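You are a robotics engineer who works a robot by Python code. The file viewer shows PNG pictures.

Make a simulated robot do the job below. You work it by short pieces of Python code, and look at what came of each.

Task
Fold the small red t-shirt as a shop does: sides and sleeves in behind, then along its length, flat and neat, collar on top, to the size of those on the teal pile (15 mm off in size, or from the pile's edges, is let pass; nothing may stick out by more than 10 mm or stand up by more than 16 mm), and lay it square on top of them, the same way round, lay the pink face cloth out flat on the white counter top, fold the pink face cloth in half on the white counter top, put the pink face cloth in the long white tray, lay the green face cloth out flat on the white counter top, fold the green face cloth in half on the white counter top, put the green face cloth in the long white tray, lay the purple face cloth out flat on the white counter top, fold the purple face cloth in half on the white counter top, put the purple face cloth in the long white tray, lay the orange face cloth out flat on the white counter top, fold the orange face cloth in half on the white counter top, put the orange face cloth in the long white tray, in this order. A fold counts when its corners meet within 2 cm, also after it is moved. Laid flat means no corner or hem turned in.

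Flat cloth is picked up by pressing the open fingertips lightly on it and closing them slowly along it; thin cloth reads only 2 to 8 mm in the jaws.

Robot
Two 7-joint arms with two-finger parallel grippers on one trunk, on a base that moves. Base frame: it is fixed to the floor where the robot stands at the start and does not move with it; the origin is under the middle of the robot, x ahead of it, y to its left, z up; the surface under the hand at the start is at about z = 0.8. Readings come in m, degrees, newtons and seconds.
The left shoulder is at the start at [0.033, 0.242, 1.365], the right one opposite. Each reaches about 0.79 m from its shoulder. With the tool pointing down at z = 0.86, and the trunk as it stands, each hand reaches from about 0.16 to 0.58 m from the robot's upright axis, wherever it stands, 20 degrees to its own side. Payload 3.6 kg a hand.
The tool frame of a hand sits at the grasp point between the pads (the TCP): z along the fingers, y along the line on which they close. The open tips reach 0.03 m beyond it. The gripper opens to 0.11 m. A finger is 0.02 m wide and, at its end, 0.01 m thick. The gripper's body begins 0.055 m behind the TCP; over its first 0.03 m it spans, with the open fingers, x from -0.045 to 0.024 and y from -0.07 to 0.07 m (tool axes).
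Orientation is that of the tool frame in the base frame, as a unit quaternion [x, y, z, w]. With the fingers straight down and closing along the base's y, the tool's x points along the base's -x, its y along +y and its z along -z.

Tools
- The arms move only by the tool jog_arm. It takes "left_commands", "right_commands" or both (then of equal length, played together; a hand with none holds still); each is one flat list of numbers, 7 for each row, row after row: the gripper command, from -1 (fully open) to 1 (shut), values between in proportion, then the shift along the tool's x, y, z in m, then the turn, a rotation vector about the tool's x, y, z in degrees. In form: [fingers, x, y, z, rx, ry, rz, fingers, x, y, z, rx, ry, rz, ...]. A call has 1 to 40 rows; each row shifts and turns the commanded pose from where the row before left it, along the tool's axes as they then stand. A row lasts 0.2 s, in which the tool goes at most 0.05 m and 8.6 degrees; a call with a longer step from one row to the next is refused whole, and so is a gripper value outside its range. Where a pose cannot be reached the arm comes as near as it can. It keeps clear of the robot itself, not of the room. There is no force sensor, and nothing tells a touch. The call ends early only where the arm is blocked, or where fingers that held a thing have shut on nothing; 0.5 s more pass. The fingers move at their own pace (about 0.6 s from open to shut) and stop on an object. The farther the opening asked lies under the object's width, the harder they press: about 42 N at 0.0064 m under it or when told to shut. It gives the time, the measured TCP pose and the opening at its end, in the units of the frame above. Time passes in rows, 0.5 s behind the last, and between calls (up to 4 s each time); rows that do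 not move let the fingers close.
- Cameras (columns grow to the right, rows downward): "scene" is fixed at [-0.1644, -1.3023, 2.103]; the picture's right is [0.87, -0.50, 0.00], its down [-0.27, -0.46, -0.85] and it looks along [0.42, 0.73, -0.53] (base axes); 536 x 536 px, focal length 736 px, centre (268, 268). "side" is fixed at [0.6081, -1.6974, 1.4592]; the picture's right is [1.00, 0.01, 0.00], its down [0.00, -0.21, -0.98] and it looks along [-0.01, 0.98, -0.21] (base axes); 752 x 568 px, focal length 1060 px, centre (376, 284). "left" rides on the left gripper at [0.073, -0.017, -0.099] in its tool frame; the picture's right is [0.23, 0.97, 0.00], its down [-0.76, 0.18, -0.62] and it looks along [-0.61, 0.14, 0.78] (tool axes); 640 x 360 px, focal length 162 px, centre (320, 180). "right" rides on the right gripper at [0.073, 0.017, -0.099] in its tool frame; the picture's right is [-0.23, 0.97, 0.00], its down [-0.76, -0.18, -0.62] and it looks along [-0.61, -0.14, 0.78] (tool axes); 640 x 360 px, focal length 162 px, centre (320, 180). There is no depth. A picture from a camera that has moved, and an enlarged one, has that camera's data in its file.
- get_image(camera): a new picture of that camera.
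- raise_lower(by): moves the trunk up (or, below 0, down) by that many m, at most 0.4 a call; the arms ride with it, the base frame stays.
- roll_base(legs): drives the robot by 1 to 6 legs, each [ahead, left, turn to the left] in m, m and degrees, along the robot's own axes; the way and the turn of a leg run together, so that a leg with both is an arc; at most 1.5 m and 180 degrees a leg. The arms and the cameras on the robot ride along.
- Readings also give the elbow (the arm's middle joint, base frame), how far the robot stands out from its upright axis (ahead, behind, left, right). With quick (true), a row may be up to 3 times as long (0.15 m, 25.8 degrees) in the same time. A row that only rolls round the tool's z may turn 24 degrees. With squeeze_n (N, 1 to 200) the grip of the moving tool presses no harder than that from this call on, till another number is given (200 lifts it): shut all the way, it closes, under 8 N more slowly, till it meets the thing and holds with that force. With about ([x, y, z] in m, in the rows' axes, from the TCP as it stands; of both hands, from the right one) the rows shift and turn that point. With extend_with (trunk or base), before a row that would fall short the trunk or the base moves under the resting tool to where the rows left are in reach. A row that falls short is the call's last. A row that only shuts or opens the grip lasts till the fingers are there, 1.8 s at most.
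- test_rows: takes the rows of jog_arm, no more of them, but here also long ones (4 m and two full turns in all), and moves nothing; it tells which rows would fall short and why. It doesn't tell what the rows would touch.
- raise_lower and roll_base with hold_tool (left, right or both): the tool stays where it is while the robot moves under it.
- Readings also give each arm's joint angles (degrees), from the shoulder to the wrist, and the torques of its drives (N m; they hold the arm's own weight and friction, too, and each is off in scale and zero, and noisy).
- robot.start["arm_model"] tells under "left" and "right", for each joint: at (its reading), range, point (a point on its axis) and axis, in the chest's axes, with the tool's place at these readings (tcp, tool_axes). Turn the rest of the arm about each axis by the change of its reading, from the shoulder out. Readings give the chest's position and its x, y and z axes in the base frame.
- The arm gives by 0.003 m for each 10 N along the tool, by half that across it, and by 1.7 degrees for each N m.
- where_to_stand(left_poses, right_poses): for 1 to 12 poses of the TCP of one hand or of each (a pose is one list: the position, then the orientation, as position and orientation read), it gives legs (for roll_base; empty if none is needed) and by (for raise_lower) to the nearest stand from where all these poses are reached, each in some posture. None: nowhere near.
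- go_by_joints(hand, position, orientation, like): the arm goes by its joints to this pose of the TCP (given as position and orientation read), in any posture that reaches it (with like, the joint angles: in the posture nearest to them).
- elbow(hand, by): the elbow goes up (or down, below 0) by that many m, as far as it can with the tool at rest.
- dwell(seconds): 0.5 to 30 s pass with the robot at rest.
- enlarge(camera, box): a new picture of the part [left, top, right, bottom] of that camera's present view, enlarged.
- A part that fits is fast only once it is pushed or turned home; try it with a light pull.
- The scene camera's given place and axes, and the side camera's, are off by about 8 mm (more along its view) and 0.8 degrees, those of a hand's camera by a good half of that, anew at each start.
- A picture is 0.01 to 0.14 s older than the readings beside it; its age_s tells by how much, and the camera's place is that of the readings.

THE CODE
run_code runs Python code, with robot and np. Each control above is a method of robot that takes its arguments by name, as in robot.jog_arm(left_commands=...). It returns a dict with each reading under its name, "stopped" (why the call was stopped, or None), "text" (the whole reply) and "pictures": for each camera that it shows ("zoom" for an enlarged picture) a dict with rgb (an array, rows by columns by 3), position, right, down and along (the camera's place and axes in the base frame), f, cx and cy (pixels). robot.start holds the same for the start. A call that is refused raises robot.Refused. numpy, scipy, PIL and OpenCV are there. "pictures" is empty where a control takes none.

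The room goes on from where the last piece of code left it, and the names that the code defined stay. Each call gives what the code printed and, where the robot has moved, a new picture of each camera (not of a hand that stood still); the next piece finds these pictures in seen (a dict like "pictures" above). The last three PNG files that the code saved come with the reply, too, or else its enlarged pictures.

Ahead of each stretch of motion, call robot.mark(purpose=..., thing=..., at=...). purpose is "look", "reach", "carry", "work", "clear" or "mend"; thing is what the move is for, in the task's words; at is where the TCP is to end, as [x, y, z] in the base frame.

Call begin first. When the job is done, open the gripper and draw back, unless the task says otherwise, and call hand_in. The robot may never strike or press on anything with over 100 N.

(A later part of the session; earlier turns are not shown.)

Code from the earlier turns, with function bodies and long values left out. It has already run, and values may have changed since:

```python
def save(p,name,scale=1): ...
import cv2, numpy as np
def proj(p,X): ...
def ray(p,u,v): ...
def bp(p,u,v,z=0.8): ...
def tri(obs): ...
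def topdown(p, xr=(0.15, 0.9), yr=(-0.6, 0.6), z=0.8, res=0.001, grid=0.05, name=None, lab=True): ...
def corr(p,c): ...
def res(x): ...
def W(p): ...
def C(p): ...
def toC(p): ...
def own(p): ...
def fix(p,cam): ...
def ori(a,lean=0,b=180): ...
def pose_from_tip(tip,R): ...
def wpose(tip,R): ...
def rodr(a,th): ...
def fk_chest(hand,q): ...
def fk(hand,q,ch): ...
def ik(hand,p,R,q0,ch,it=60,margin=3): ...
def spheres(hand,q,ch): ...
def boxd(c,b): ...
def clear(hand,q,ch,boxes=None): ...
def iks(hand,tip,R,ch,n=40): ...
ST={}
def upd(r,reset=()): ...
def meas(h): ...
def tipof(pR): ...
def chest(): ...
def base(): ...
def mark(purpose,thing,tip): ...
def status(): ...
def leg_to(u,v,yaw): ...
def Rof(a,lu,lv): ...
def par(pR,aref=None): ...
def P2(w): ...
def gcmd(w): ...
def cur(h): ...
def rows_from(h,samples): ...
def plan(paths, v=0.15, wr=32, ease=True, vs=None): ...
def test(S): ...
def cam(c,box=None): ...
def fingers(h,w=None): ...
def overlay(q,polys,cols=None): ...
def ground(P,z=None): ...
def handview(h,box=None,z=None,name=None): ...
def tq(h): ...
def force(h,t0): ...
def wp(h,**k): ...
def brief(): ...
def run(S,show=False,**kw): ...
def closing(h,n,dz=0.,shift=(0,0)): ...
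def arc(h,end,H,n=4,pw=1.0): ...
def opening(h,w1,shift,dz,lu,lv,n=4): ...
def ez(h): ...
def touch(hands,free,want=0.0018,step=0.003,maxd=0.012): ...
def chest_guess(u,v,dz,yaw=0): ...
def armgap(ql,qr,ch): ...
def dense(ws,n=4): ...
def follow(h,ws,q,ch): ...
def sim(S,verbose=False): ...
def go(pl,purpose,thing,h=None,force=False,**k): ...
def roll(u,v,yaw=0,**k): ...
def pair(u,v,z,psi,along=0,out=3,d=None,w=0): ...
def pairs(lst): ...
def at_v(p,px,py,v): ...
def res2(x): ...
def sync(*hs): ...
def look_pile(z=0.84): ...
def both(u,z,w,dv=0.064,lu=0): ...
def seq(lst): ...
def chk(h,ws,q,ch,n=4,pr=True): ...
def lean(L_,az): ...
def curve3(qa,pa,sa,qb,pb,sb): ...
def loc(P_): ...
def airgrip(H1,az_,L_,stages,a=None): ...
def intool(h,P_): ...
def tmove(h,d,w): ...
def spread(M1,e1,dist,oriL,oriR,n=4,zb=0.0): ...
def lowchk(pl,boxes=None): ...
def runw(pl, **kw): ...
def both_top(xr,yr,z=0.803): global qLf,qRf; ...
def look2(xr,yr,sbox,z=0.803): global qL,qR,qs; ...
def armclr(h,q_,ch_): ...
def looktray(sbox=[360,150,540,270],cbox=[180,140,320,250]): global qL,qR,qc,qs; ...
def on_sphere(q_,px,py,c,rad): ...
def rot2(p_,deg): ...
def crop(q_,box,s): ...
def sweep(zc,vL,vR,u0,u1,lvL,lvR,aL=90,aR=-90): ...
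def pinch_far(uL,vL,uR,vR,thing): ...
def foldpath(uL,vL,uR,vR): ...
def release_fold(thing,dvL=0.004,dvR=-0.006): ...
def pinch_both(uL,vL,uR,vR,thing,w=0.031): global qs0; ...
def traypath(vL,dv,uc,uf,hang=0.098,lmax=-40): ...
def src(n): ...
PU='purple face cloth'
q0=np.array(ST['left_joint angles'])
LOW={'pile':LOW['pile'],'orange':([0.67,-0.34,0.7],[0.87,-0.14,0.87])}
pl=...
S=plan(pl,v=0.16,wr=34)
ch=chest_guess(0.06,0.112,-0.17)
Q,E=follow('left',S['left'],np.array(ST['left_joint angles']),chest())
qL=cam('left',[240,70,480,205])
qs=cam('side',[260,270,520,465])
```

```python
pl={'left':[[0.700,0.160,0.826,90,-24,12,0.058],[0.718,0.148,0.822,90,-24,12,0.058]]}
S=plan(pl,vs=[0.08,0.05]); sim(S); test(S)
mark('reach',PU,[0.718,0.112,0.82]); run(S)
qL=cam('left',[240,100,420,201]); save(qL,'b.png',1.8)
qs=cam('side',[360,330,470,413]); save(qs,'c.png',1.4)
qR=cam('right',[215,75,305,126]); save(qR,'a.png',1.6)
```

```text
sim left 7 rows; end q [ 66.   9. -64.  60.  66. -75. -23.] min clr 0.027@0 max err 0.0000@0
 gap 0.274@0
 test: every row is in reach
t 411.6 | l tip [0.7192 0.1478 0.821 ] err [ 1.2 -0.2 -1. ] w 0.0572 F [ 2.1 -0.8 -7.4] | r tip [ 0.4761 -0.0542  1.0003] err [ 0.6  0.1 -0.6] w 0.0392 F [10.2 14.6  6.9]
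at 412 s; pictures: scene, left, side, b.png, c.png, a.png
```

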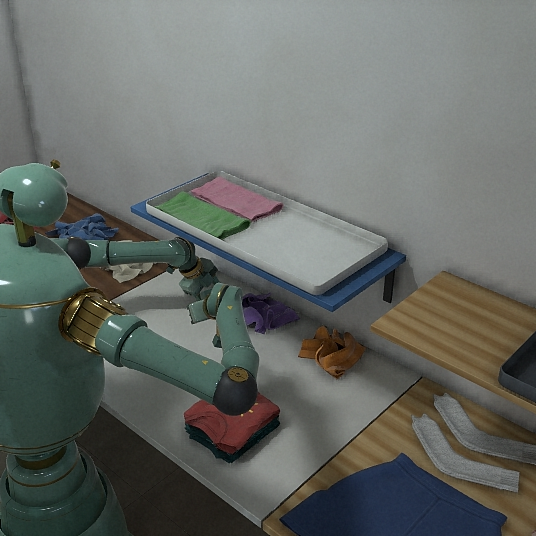

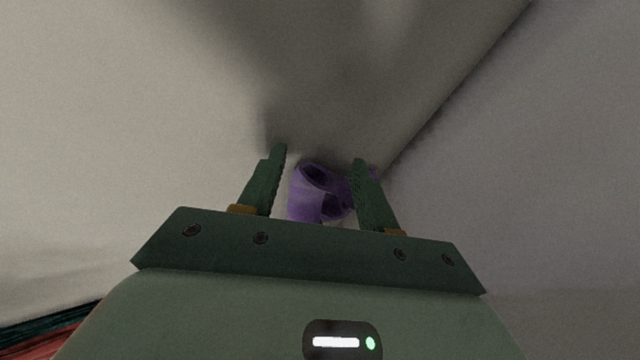

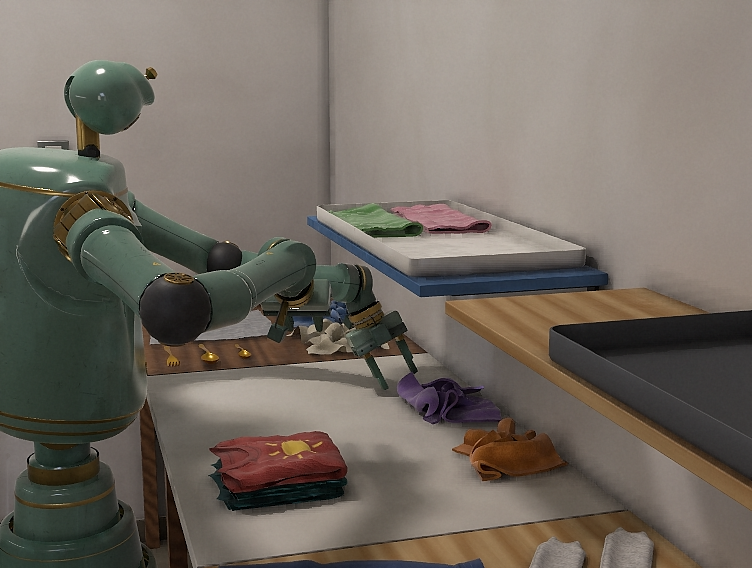

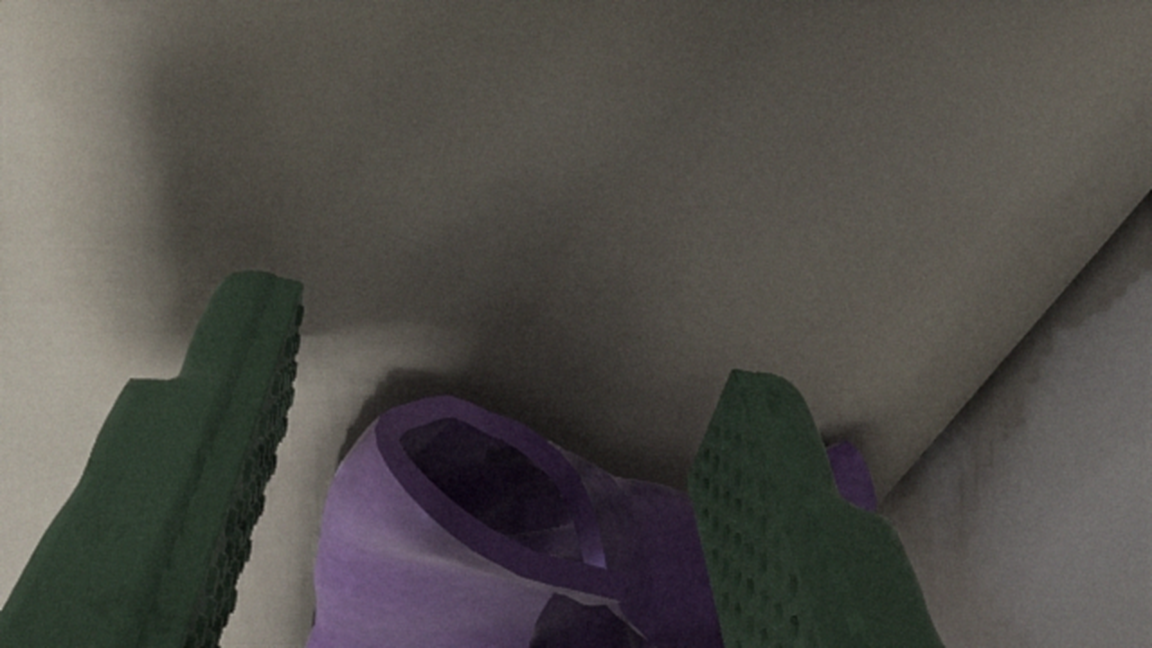

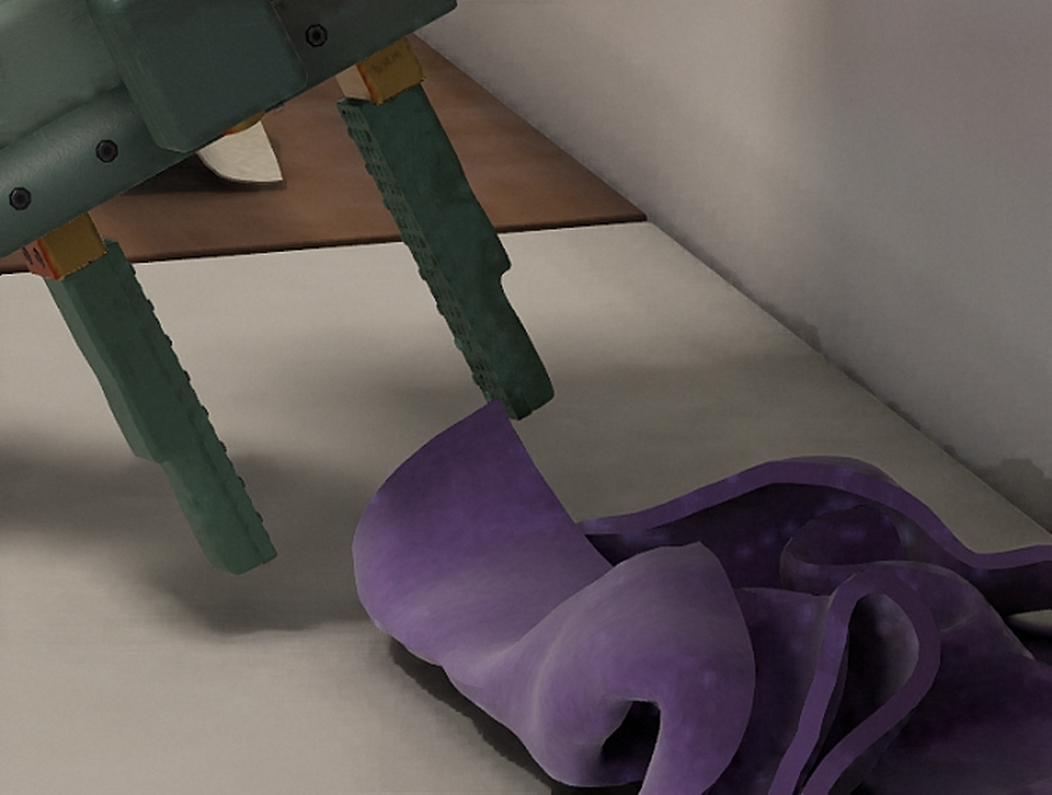

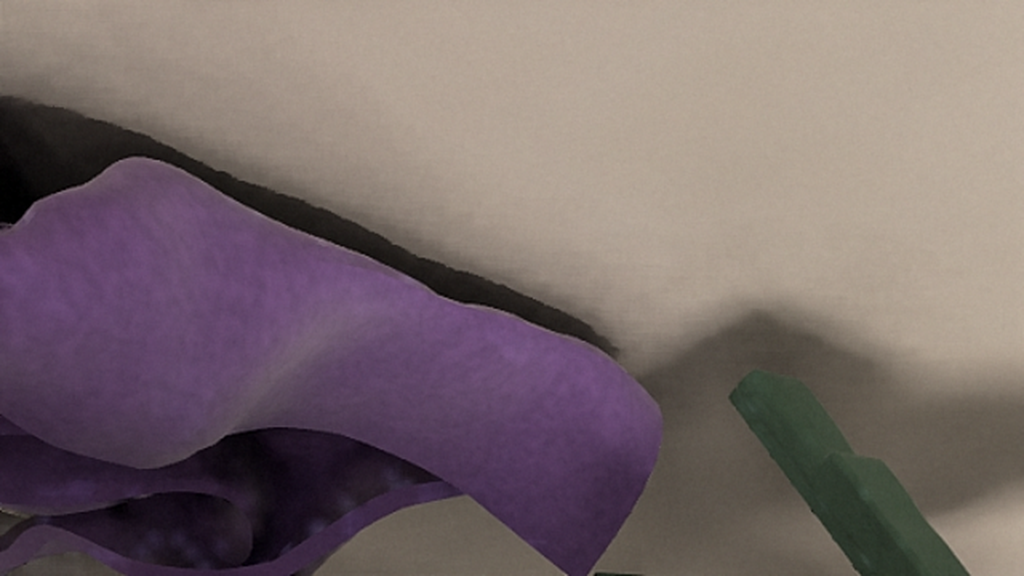

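```python
X,e=tri([(qL,618/1.8,596/1.8),(qs,499/1.4,402/1.4)]); print(X,e,intool('left',X))
X,e=tri([(qL,618/1.8,596/1.8),(qR,586/1.6,580/1.6)]); print(X,e,intool('left',X))
for p_ in [(618,596),(540,570),(460,530),(400,470),(378,425),(440,400)]:
    X=at_v(qL,p_[0]/1.8,p_[1]/1.8,0.126); print(p_,np.round(X,4),intool('left',X))
for n,t in {'far tip -x':[-0.01,0.0286,0],'far tip +x':[0.01,0.0286,0],'near tip -x':[-0.01,-0.0286,0],'near tip +x':[0.01,-0.0286,0]}.items():
    P_=tmove('left',t,0)[:3]; print(n,np.round(P_,4),'side',np.round(proj(qs,P_)*1.4),'left',np.round(proj(qL,P_)*1.8))
```

```text
[0.7358 0.1247 0.8446] [np.float64(0.001), np.float64(0.001)] [-0.0266  0.0244 -0.0083]
[0.7308 0.1312 0.8465] [np.float64(0.0028), np.float64(0.0028)] [-0.0208  0.0208 -0.0133]
(618, 596) [0.7356 0.126  0.8461] [-0.0256  0.0249 -0.01  ]
(540, 570) [0.7252 0.126  0.8394] [-0.0247  0.0126 -0.0082]
(460, 530) [0.7154 0.126  0.8302] [-0.0233  0.     -0.0039]
(400, 470) [0.7098 0.126  0.8176] [-0.021  -0.0102  0.0051]
(378, 425) [0.709  0.126  0.8081] [-0.0191 -0.0148  0.0133]
(440, 400) [0.721  0.126  0.8039] [-0.0177 -0.0055  0.0218]
far tip -x [0.7437 0.1394 0.8356] side [516. 417.] left [667. 479.]
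far tip +x [0.7446 0.159  0.8315] side [490. 409.] left [713. 365.]
near tip -x [0.6914 0.137  0.8125] side [282. 547.] left [280. 407.]
near tip +x [0.6923 0.1566 0.8084] side [258. 538.] left [294. 279.]
at 412 s; pictures: none, as the robot has not moved
```

```python
pl={'left':[tmove('left',[-0.012,0.002,0.005],0.058),tmove('left',[-0.0355,0.002,0.008],0.058)]}
S=plan(pl,vs=[0.04,0.04]); sim(S); print(pl)
run(S)
qL=cam('left',[240,100,420,201]); save(qL,'b.png',1.8)
qs=cam('side',[360,330,470,413]); save(qs,'c.png',1.4)
qR=cam('right',[225,90,315,141]); save(qR,'a.png',1.6)
```

```text
sim left 7 rows; end q [ 68.   2. -65.  53.  64. -74. -23.] min clr 0.038@6 max err 0.0000@0
 gap 0.246@6
{'left': [array([  0.7213,   0.1353,   0.8208,  90.    , -24.    ,  12.    ,   0.058 ]), array([  0.7215,   0.1117,   0.8228,  90.    , -24.    ,  12.    ,   0.058 ])]}
t 413.5 | l tip [0.7224 0.1124 0.8223] err [ 0.9  0.7 -0.5] w 0.0572 F [ 2.1  0.2 -7.4] | r tip [ 0.4761 -0.0543  1.0003] err [ 0.5  0.  -0.6] w 0.0392 F [10.6 15.8  6.5]
at 413 s; pictures: scene, left, side, b.png, c.png, a.png
```

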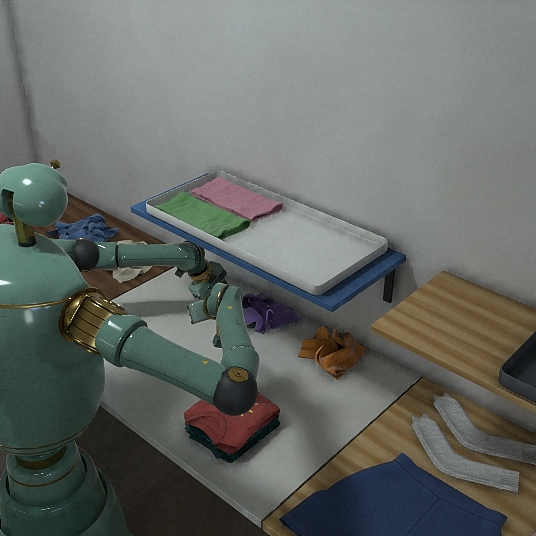

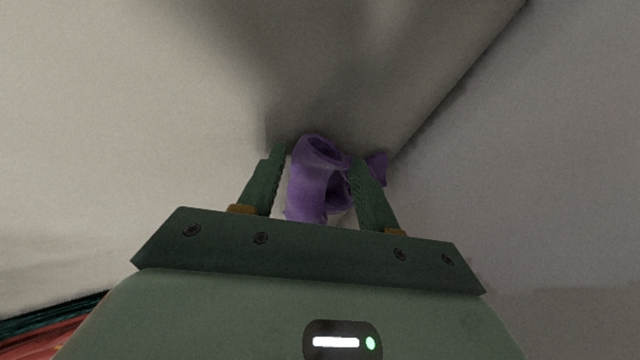

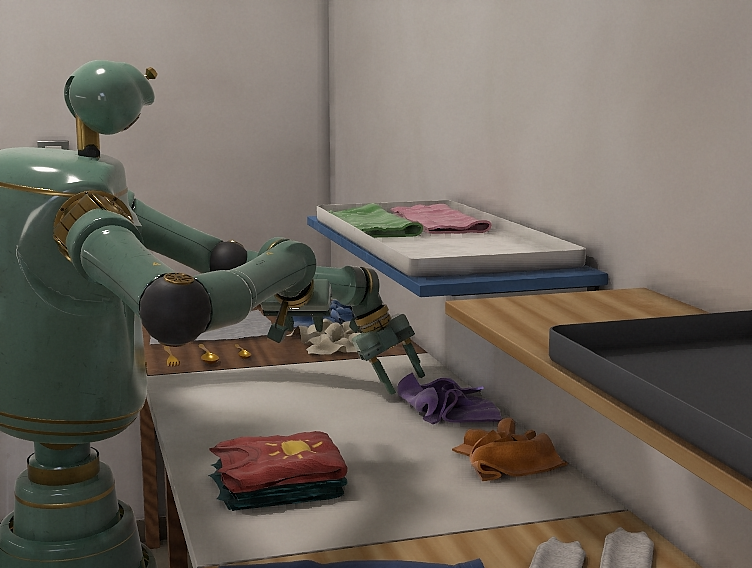

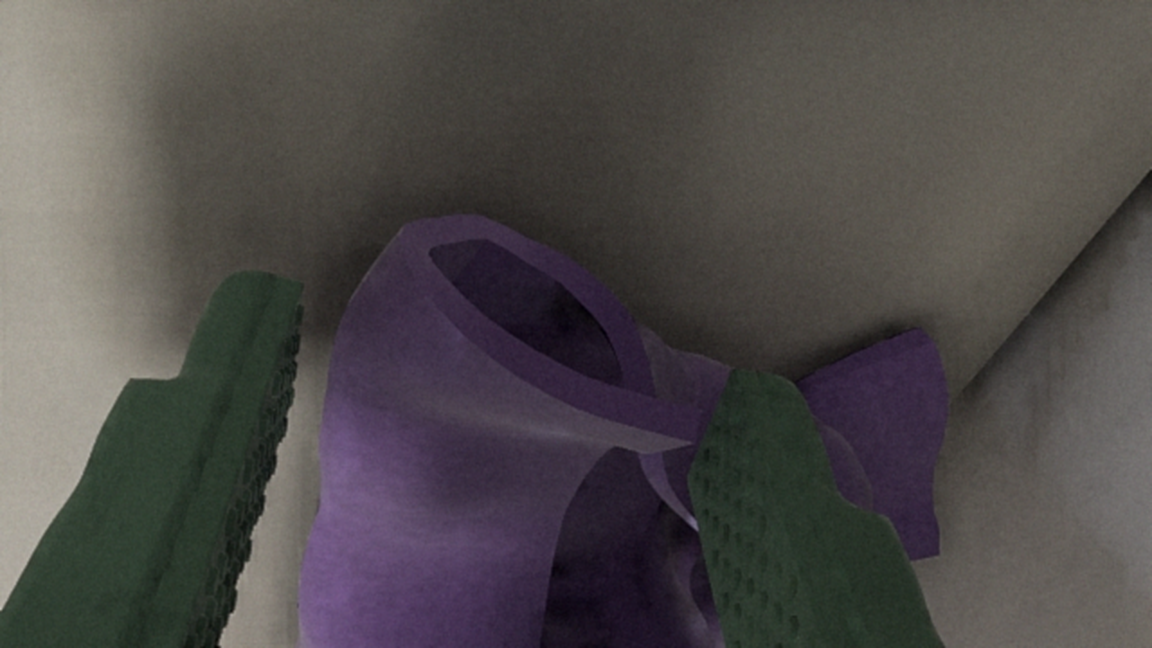

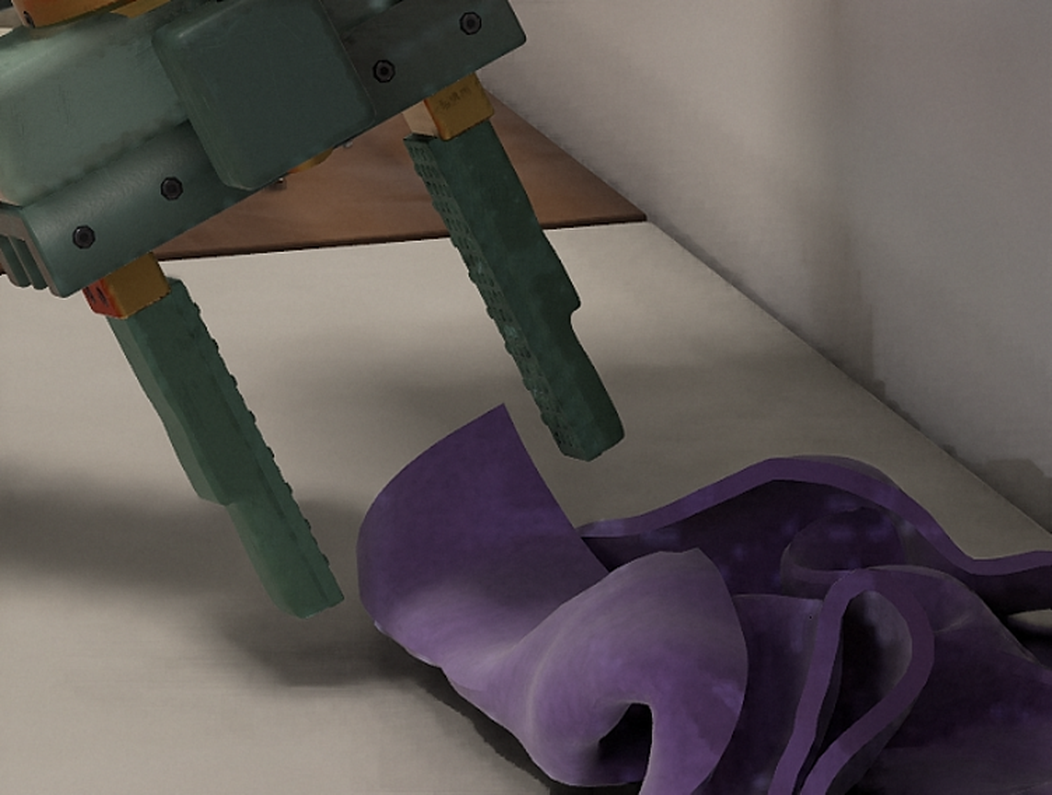

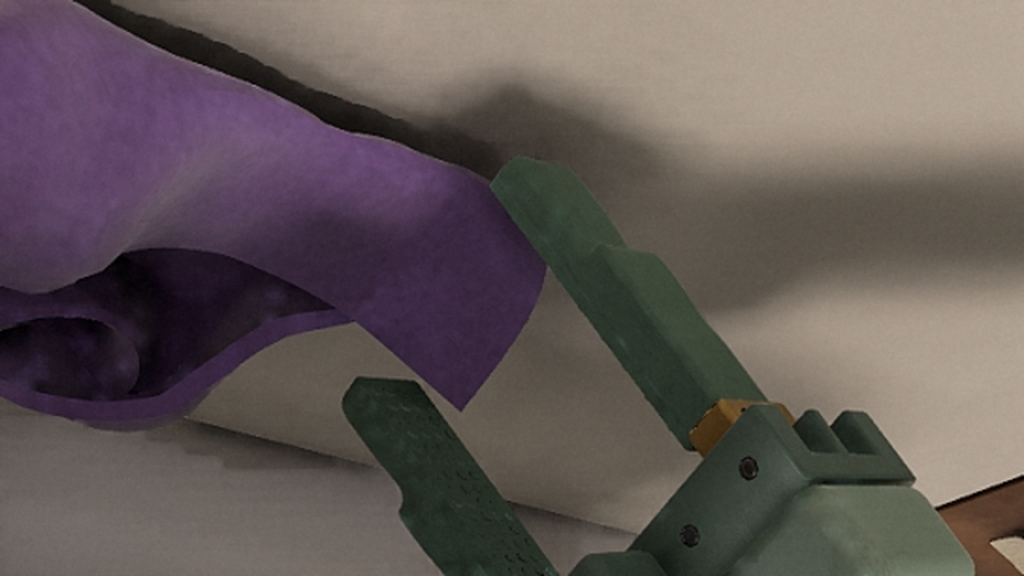

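```python
for o in ([(qs,503/1.4,404/1.4),(qR,461/1.6,411/1.6)],[(qs,503/1.4,404/1.4),(qL,697/1.8,440/1.8)],[(qR,461/1.6,411/1.6),(qL,697/1.8,440/1.8)]):
    X,e=tri(o); print(np.round(X,4),e,intool('left',X))
A_=np.array([0.7362,0.1247,0.8446]); print('pred',proj(qL,A_)*1.8,proj(qR,A_)*1.6,proj(qs,A_)*1.4)
for n,t in {'far tip -x':[-0.01,0.0286,0],'far tip +x':[0.01,0.0286,0],'far +x 15':[0.01,0.0286,-0.015],'near tip -x':[-0.01,-0.0286,0],'near tip +x':[0.01,-0.0286,0]}.items():
    P_=tmove('left',t,0)[:3]; print(n,np.round(P_,4),'side',np.round(proj(qs,P_)*1.4),'left',np.round(proj(qL,P_)*1.8),'right',np.round(proj(qR,P_)*1.6))
```

```text
[0.7408 0.1391 0.8386] [np.float64(0.0002), np.float64(0.0002)] [ 0.0244  0.0251 -0.0118]
[0.7368 0.1241 0.8446] [np.float64(0.0015), np.float64(0.0015)] [ 0.0084  0.0233 -0.0158]
[0.7323 0.1287 0.8467] [np.float64(0.0029), np.float64(0.0029)] [ 0.0122  0.0202 -0.0204]
pred [684.4992 431.4479] [431.6313 415.7004] [504.6125 398.3134]
far tip -x [0.7472 0.1032 0.8364] side [588. 461.] left [667. 481.] right [321. 377.]
far tip +x [0.7481 0.1228 0.8324] side [561. 452.] left [712. 367.] right [384. 382.]
far +x 15 [0.742  0.1258 0.8457] side [530. 389.] left [730. 428.] right [420. 429.]
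near tip -x [0.695  0.1007 0.8133] side [350. 593.] left [283. 408.] right [448. 190.]
near tip +x [0.6958 0.1203 0.8093] side [326. 584.] left [296. 282.] right [510. 203.]
at 413 s; pictures: none, as the robot has not moved
```

```python
st=[(-0.001,0,0.054),(-0.002,-0.001,0.050),(-0.0035,-0.004,0.045),(-0.0045,-0.007,0.040),(-0.006,-0.011,0.035),(-0.0075,-0.015,0.029)]
S={'left':np.array([tmove('left',[0,y,z],w) for y,z,w in st])}; sim(S)
run(S)
qL=cam('left',[240,100,420,201]); save(qL,'b.png',1.8)
qs=cam('side',[360,330,470,413]); save(qs,'c.png',1.4)
qR=cam('right',[225,90,315,141]); save(qR,'a.png',1.6)
```

```text
sim left 6 rows; end q [ 67.   5. -65.  60.  65. -78. -19.] min clr 0.028@5 max err 0.0000@0
 gap 0.241@5
t 415.1 | l tip [0.71   0.1149 0.8327] err [ 1.4  0.5 -0.5] w 0.0292 F [-1.1  2.5 -5.5] | r tip [ 0.4761 -0.0542  1.0003] err [ 0.6  0.1 -0.6] w 0.0392 F [ 9.6 14.5  6.9]
at 415 s; pictures: scene, left, side, b.png, c.png, a.png
```

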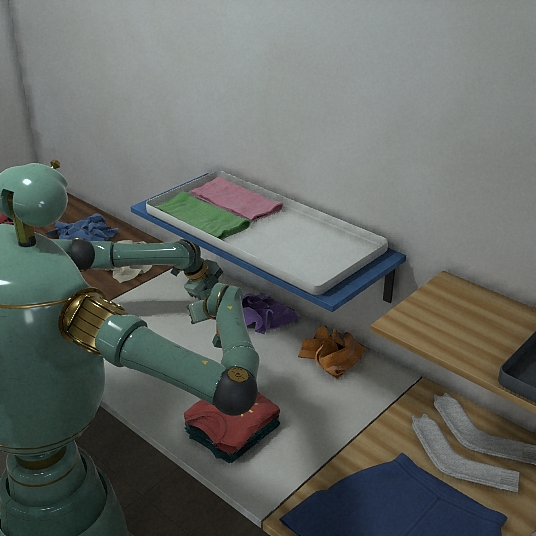

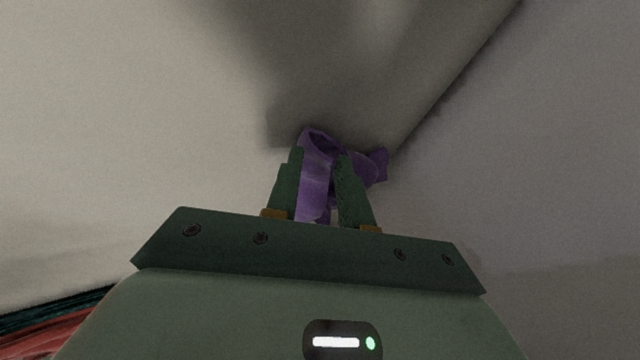

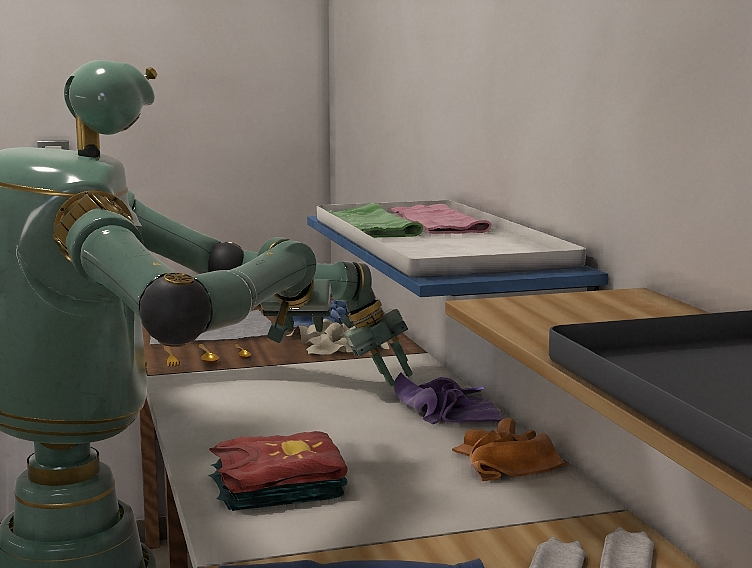

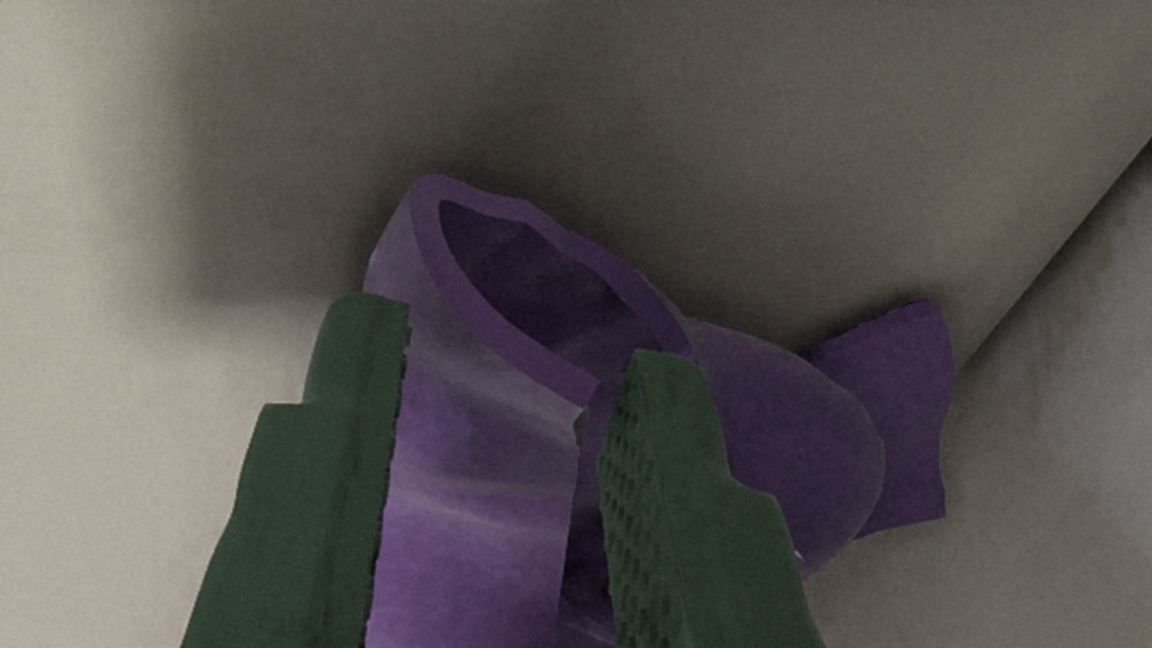

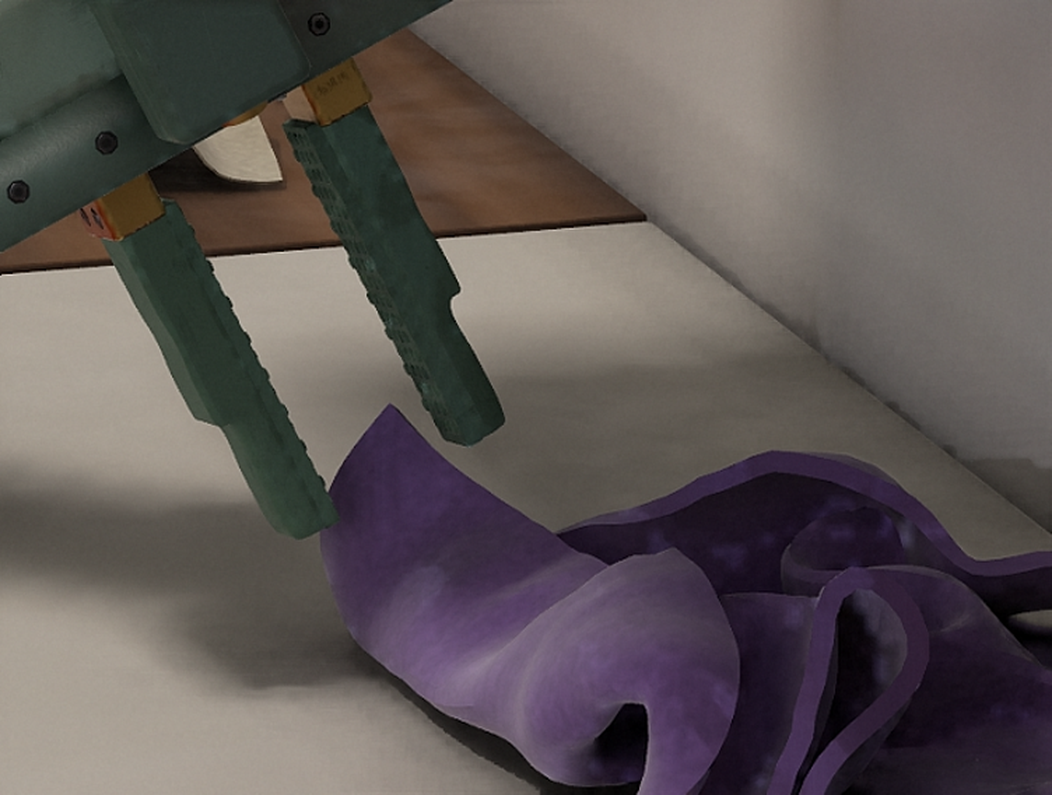

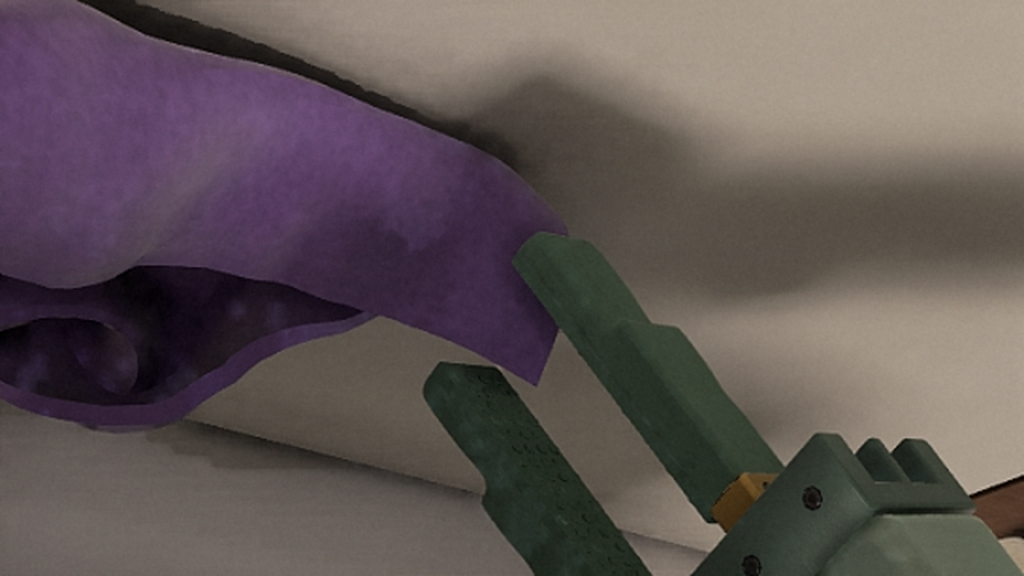

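```python
X,e=tri([(qs,391/1.4,404/1.4),(qL,583/1.8,407/1.8)]); print(np.round(X,4),e,intool('left',X))
X,e=tri([(qs,391/1.4,404/1.4),(qR,(537-29)/1.6,(387+3)/1.6)]); print(np.round(X,4),e,intool('left',X))
for X,e in curve3(qs,[(405,420),(425,441),(450,460),(480,481),(520,508)],1.4,qR,[(508,390),(460,363),(420,344),(380,328),(345,318),(300,300),(240,280),(180,270)],1.6): print(np.round(X,4),round(e,4),intool('left',X))
for p_ in [(592,393),(540,368),(480,318),(440,262),(425,200)]:
    X=at_v(qL,p_[0]/1.8,p_[1]/1.8,0.127); print(p_,np.round(X,4),intool('left',X))
```

```text
[0.7124 0.1246 0.8464] [np.float64(0.0014), np.float64(0.0014)] [ 0.0075  0.0092 -0.0123]
[0.7124 0.127  0.8453] [np.float64(0.0006), np.float64(0.0006)] [ 0.01    0.0089 -0.0118]
[0.7121 0.1173 0.8441] 0.0 [ 0.0008  0.0077 -0.0089]
[0.7143 0.1107 0.8413] 0.0 [-0.005   0.0083 -0.0042]
[0.7192 0.109  0.8373] 0.0 [-0.0057  0.0111  0.0017]
[0.7245 0.1052 0.8334] 0.0 [-0.0084  0.0142  0.0081]
[0.7301 0.0959 0.8299] 0.0 [-0.0165  0.0175  0.0154]
(592, 393) [0.7139 0.127  0.8472] [ 0.0097  0.0111 -0.0129]
(540, 368) [0.7086 0.127  0.8422] [ 0.0105  0.0042 -0.0106]
(480, 318) [0.7039 0.127  0.8326] [ 0.0122 -0.004  -0.0039]
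(440, 262) [0.7022 0.127  0.8214] [ 0.0144 -0.0101  0.0054]
(425, 200) [0.7044 0.127  0.8081] [ 0.0172 -0.0134  0.0182]
at 415 s; pictures: none, as the robot has not moved
```

```python
st=[(0.002,0.001,0.002,0.029),(0.003,0.0015,0.005,0.029),(0.003,0.001,0.008,0.025),(0.003,0.0,0.008,0.019),(0.003,-0.001,0.007,0.013),(0.003,-0.002,0.006,0),(0.003,-0.002,0.006,0)]
S={'left':np.array([tmove('left',[x,y,z],w) for x,y,z,w in st])}
run(S,squeeze_n=20)
qL=cam('left',[240,100,420,201]); save(qL,'b.png',1.8)
qs=cam('side',[360,330,470,413]); save(qs,'c.png',1.4)
qR=cam('right',[225,90,315,141]); save(qR,'a.png',1.6)
```

```text
t 417.0 | l tip [0.7101 0.1172 0.8254] err [ 0.7  1.1 -1. ] w 0.0025 F [ 0.2  1.7 -7.4] | r tip [ 0.476  -0.0542  1.0003] err [ 0.5  0.2 -0.6] w 0.0392 F [10.4 15.6  6.4]
at 417 s; pictures: scene, left, side, b.png, c.png, a.png
```

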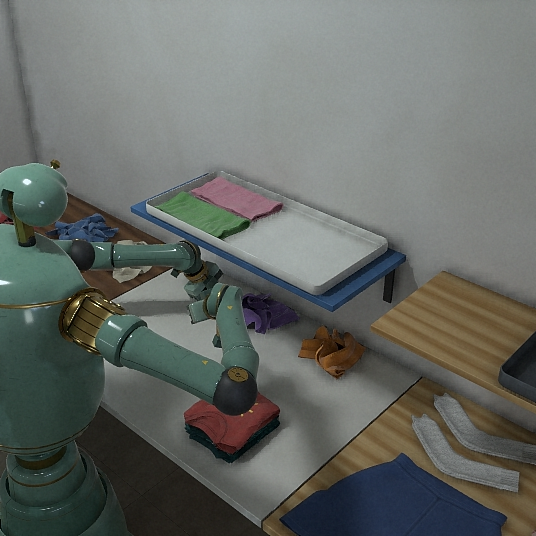

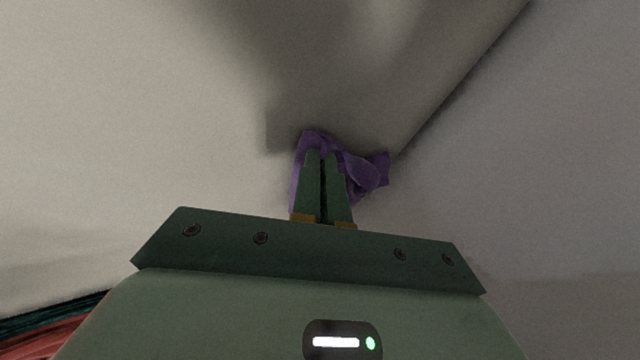

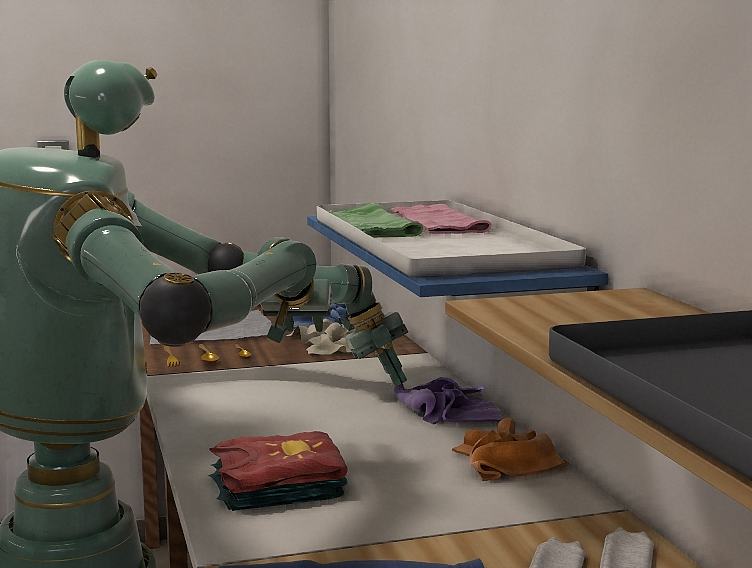

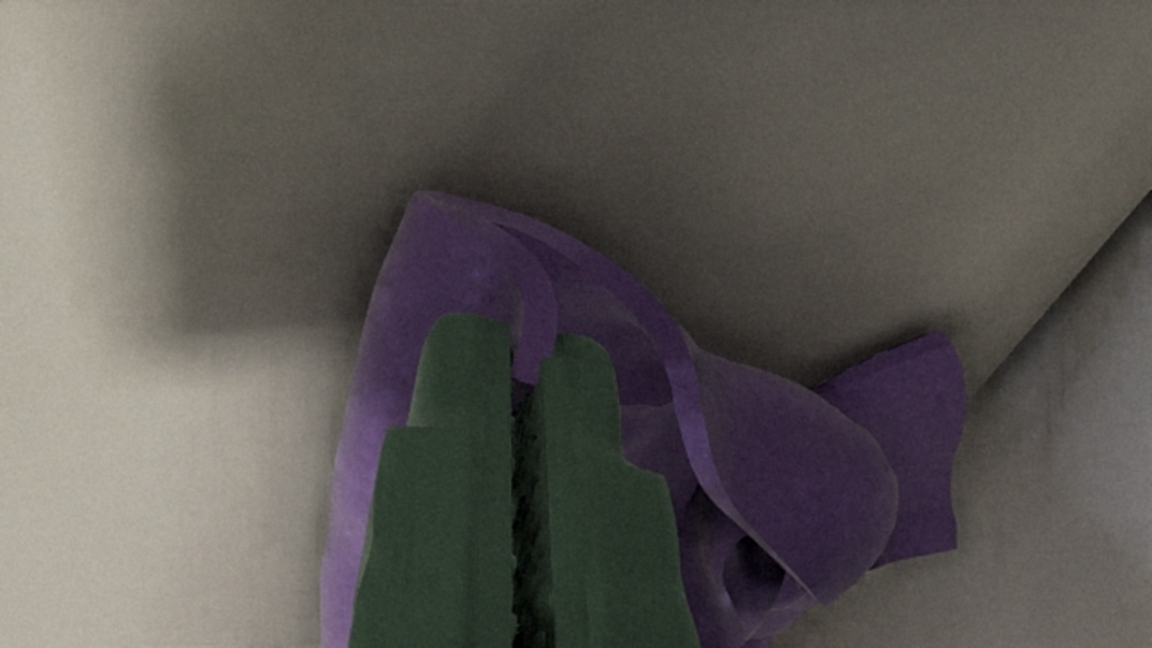

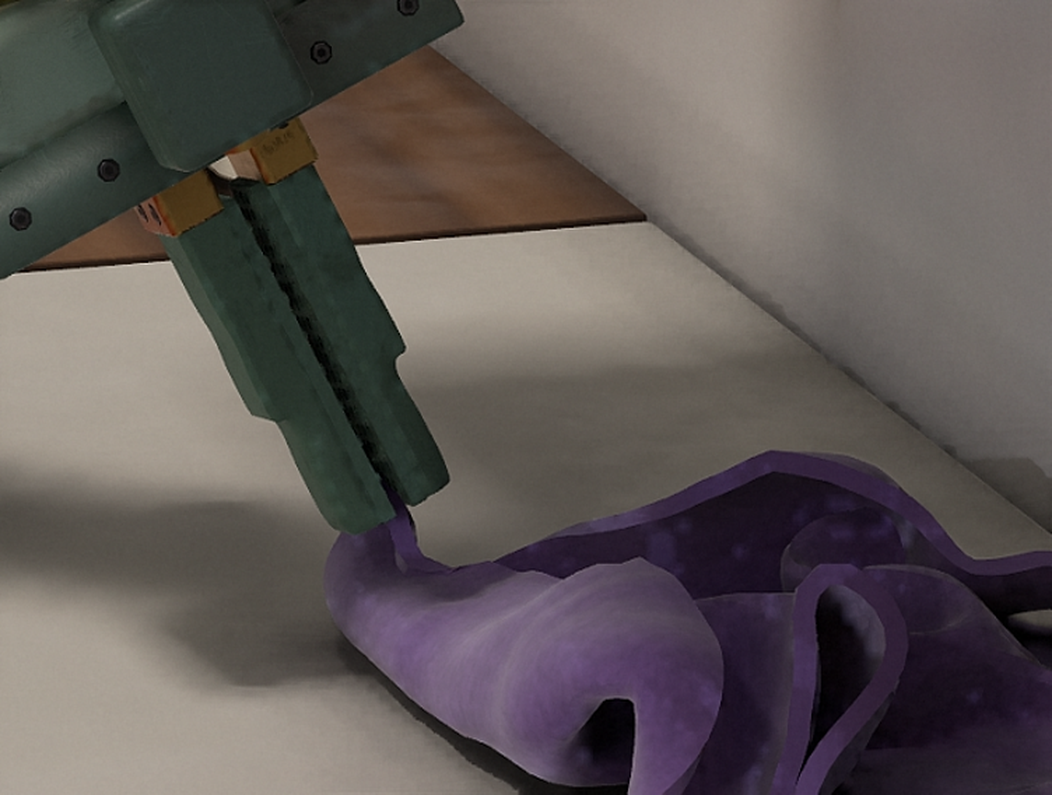

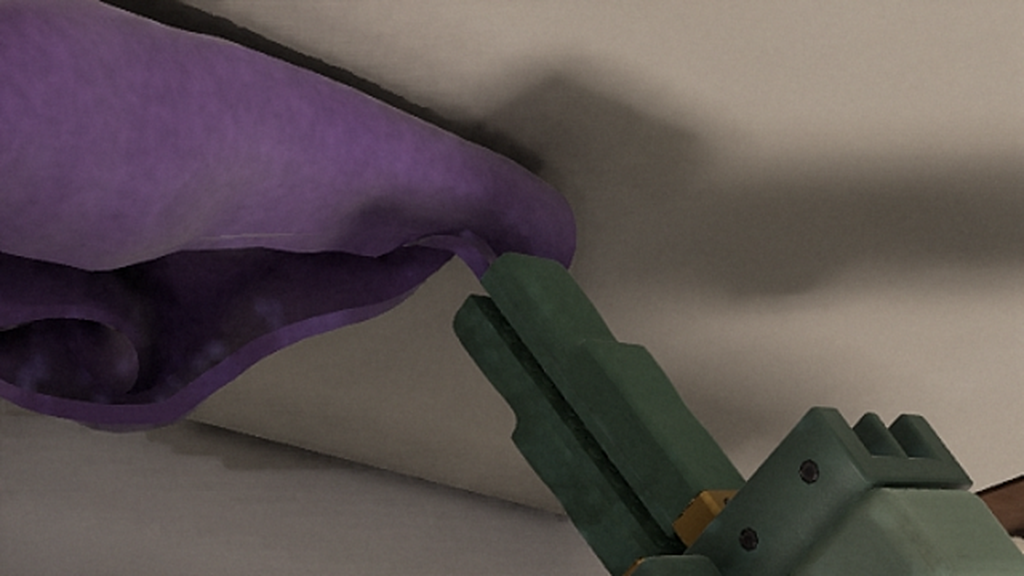

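```python
mark('work',PU,[0.445,0.20,1.10])
roll(-0.02,0.112,0); sync('left','right')
pl={'left':[[0.565,0.132,0.858,90,-24,12,0],[0.495,0.160,0.945,90,-18,11,0],[0.455,0.188,1.045,90,-10,10,0],[0.447,0.198,1.102,90,-5,10,0]]}
S=plan(pl,vs=[0.12,0.14,0.13,0.09]); sim(S); test(S)
```

```text
base [-0.0206  0.1086 -0.3   ]
t 418.5 | l tip [0.6218 0.1109 0.8266] err [0.7 7.2 0.2] w 0.0025 F [ 1.1  1.5 -6.1] | r tip [ 0.3861 -0.0586  1.0008] err [ 0.7  5.6 -0.1] w 0.0392 F [10.2 15.8  8. ]
 sim left 16 rows; end q [  97.   30.  -66.  104.  139. -128.   30.] min clr 0.042@0 max err 0.0000@0
 gap 0.233@7
 test: every row is in reach
at 419 s; pictures: scene, right, left, side
```

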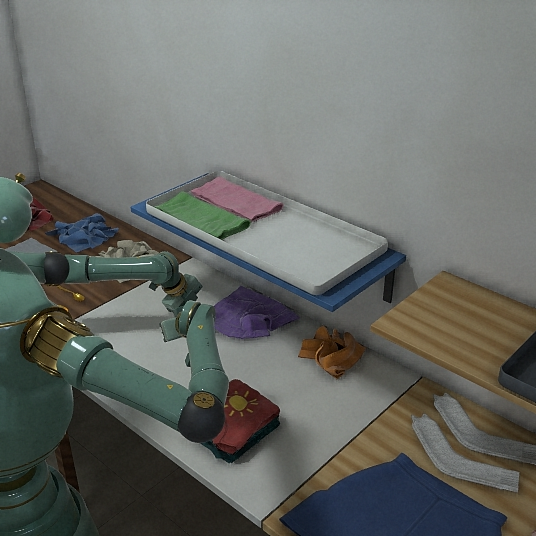

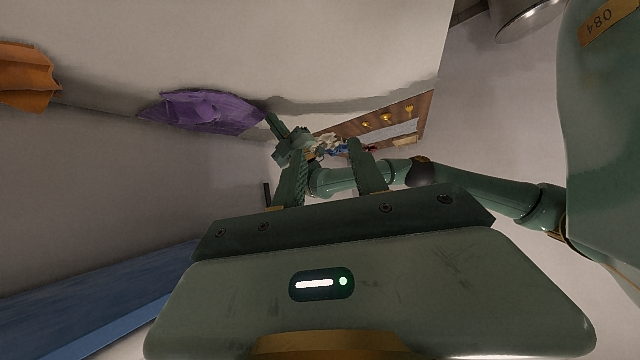

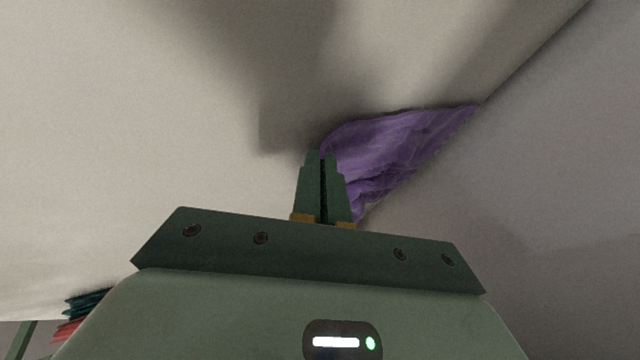

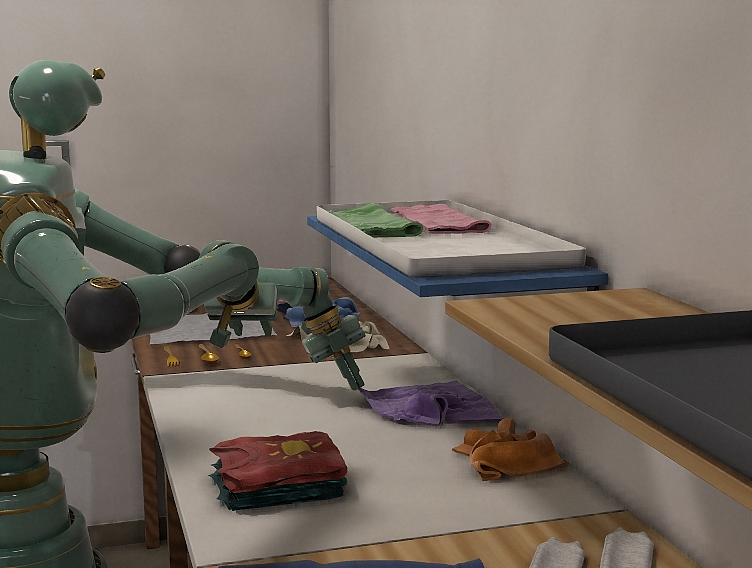

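```python
qs=cam('side',[350,345,515,450]); save(qs,'c.png',1.6)
qc=cam('scene',[195,270,305,350]); save(qc,'a.png',2.0)
qR=cam('right',[130,70,280,155]); save(qR,'b.png',1.8)
```

```text
at 419 s; pictures: c.png, a.png, b.png
```

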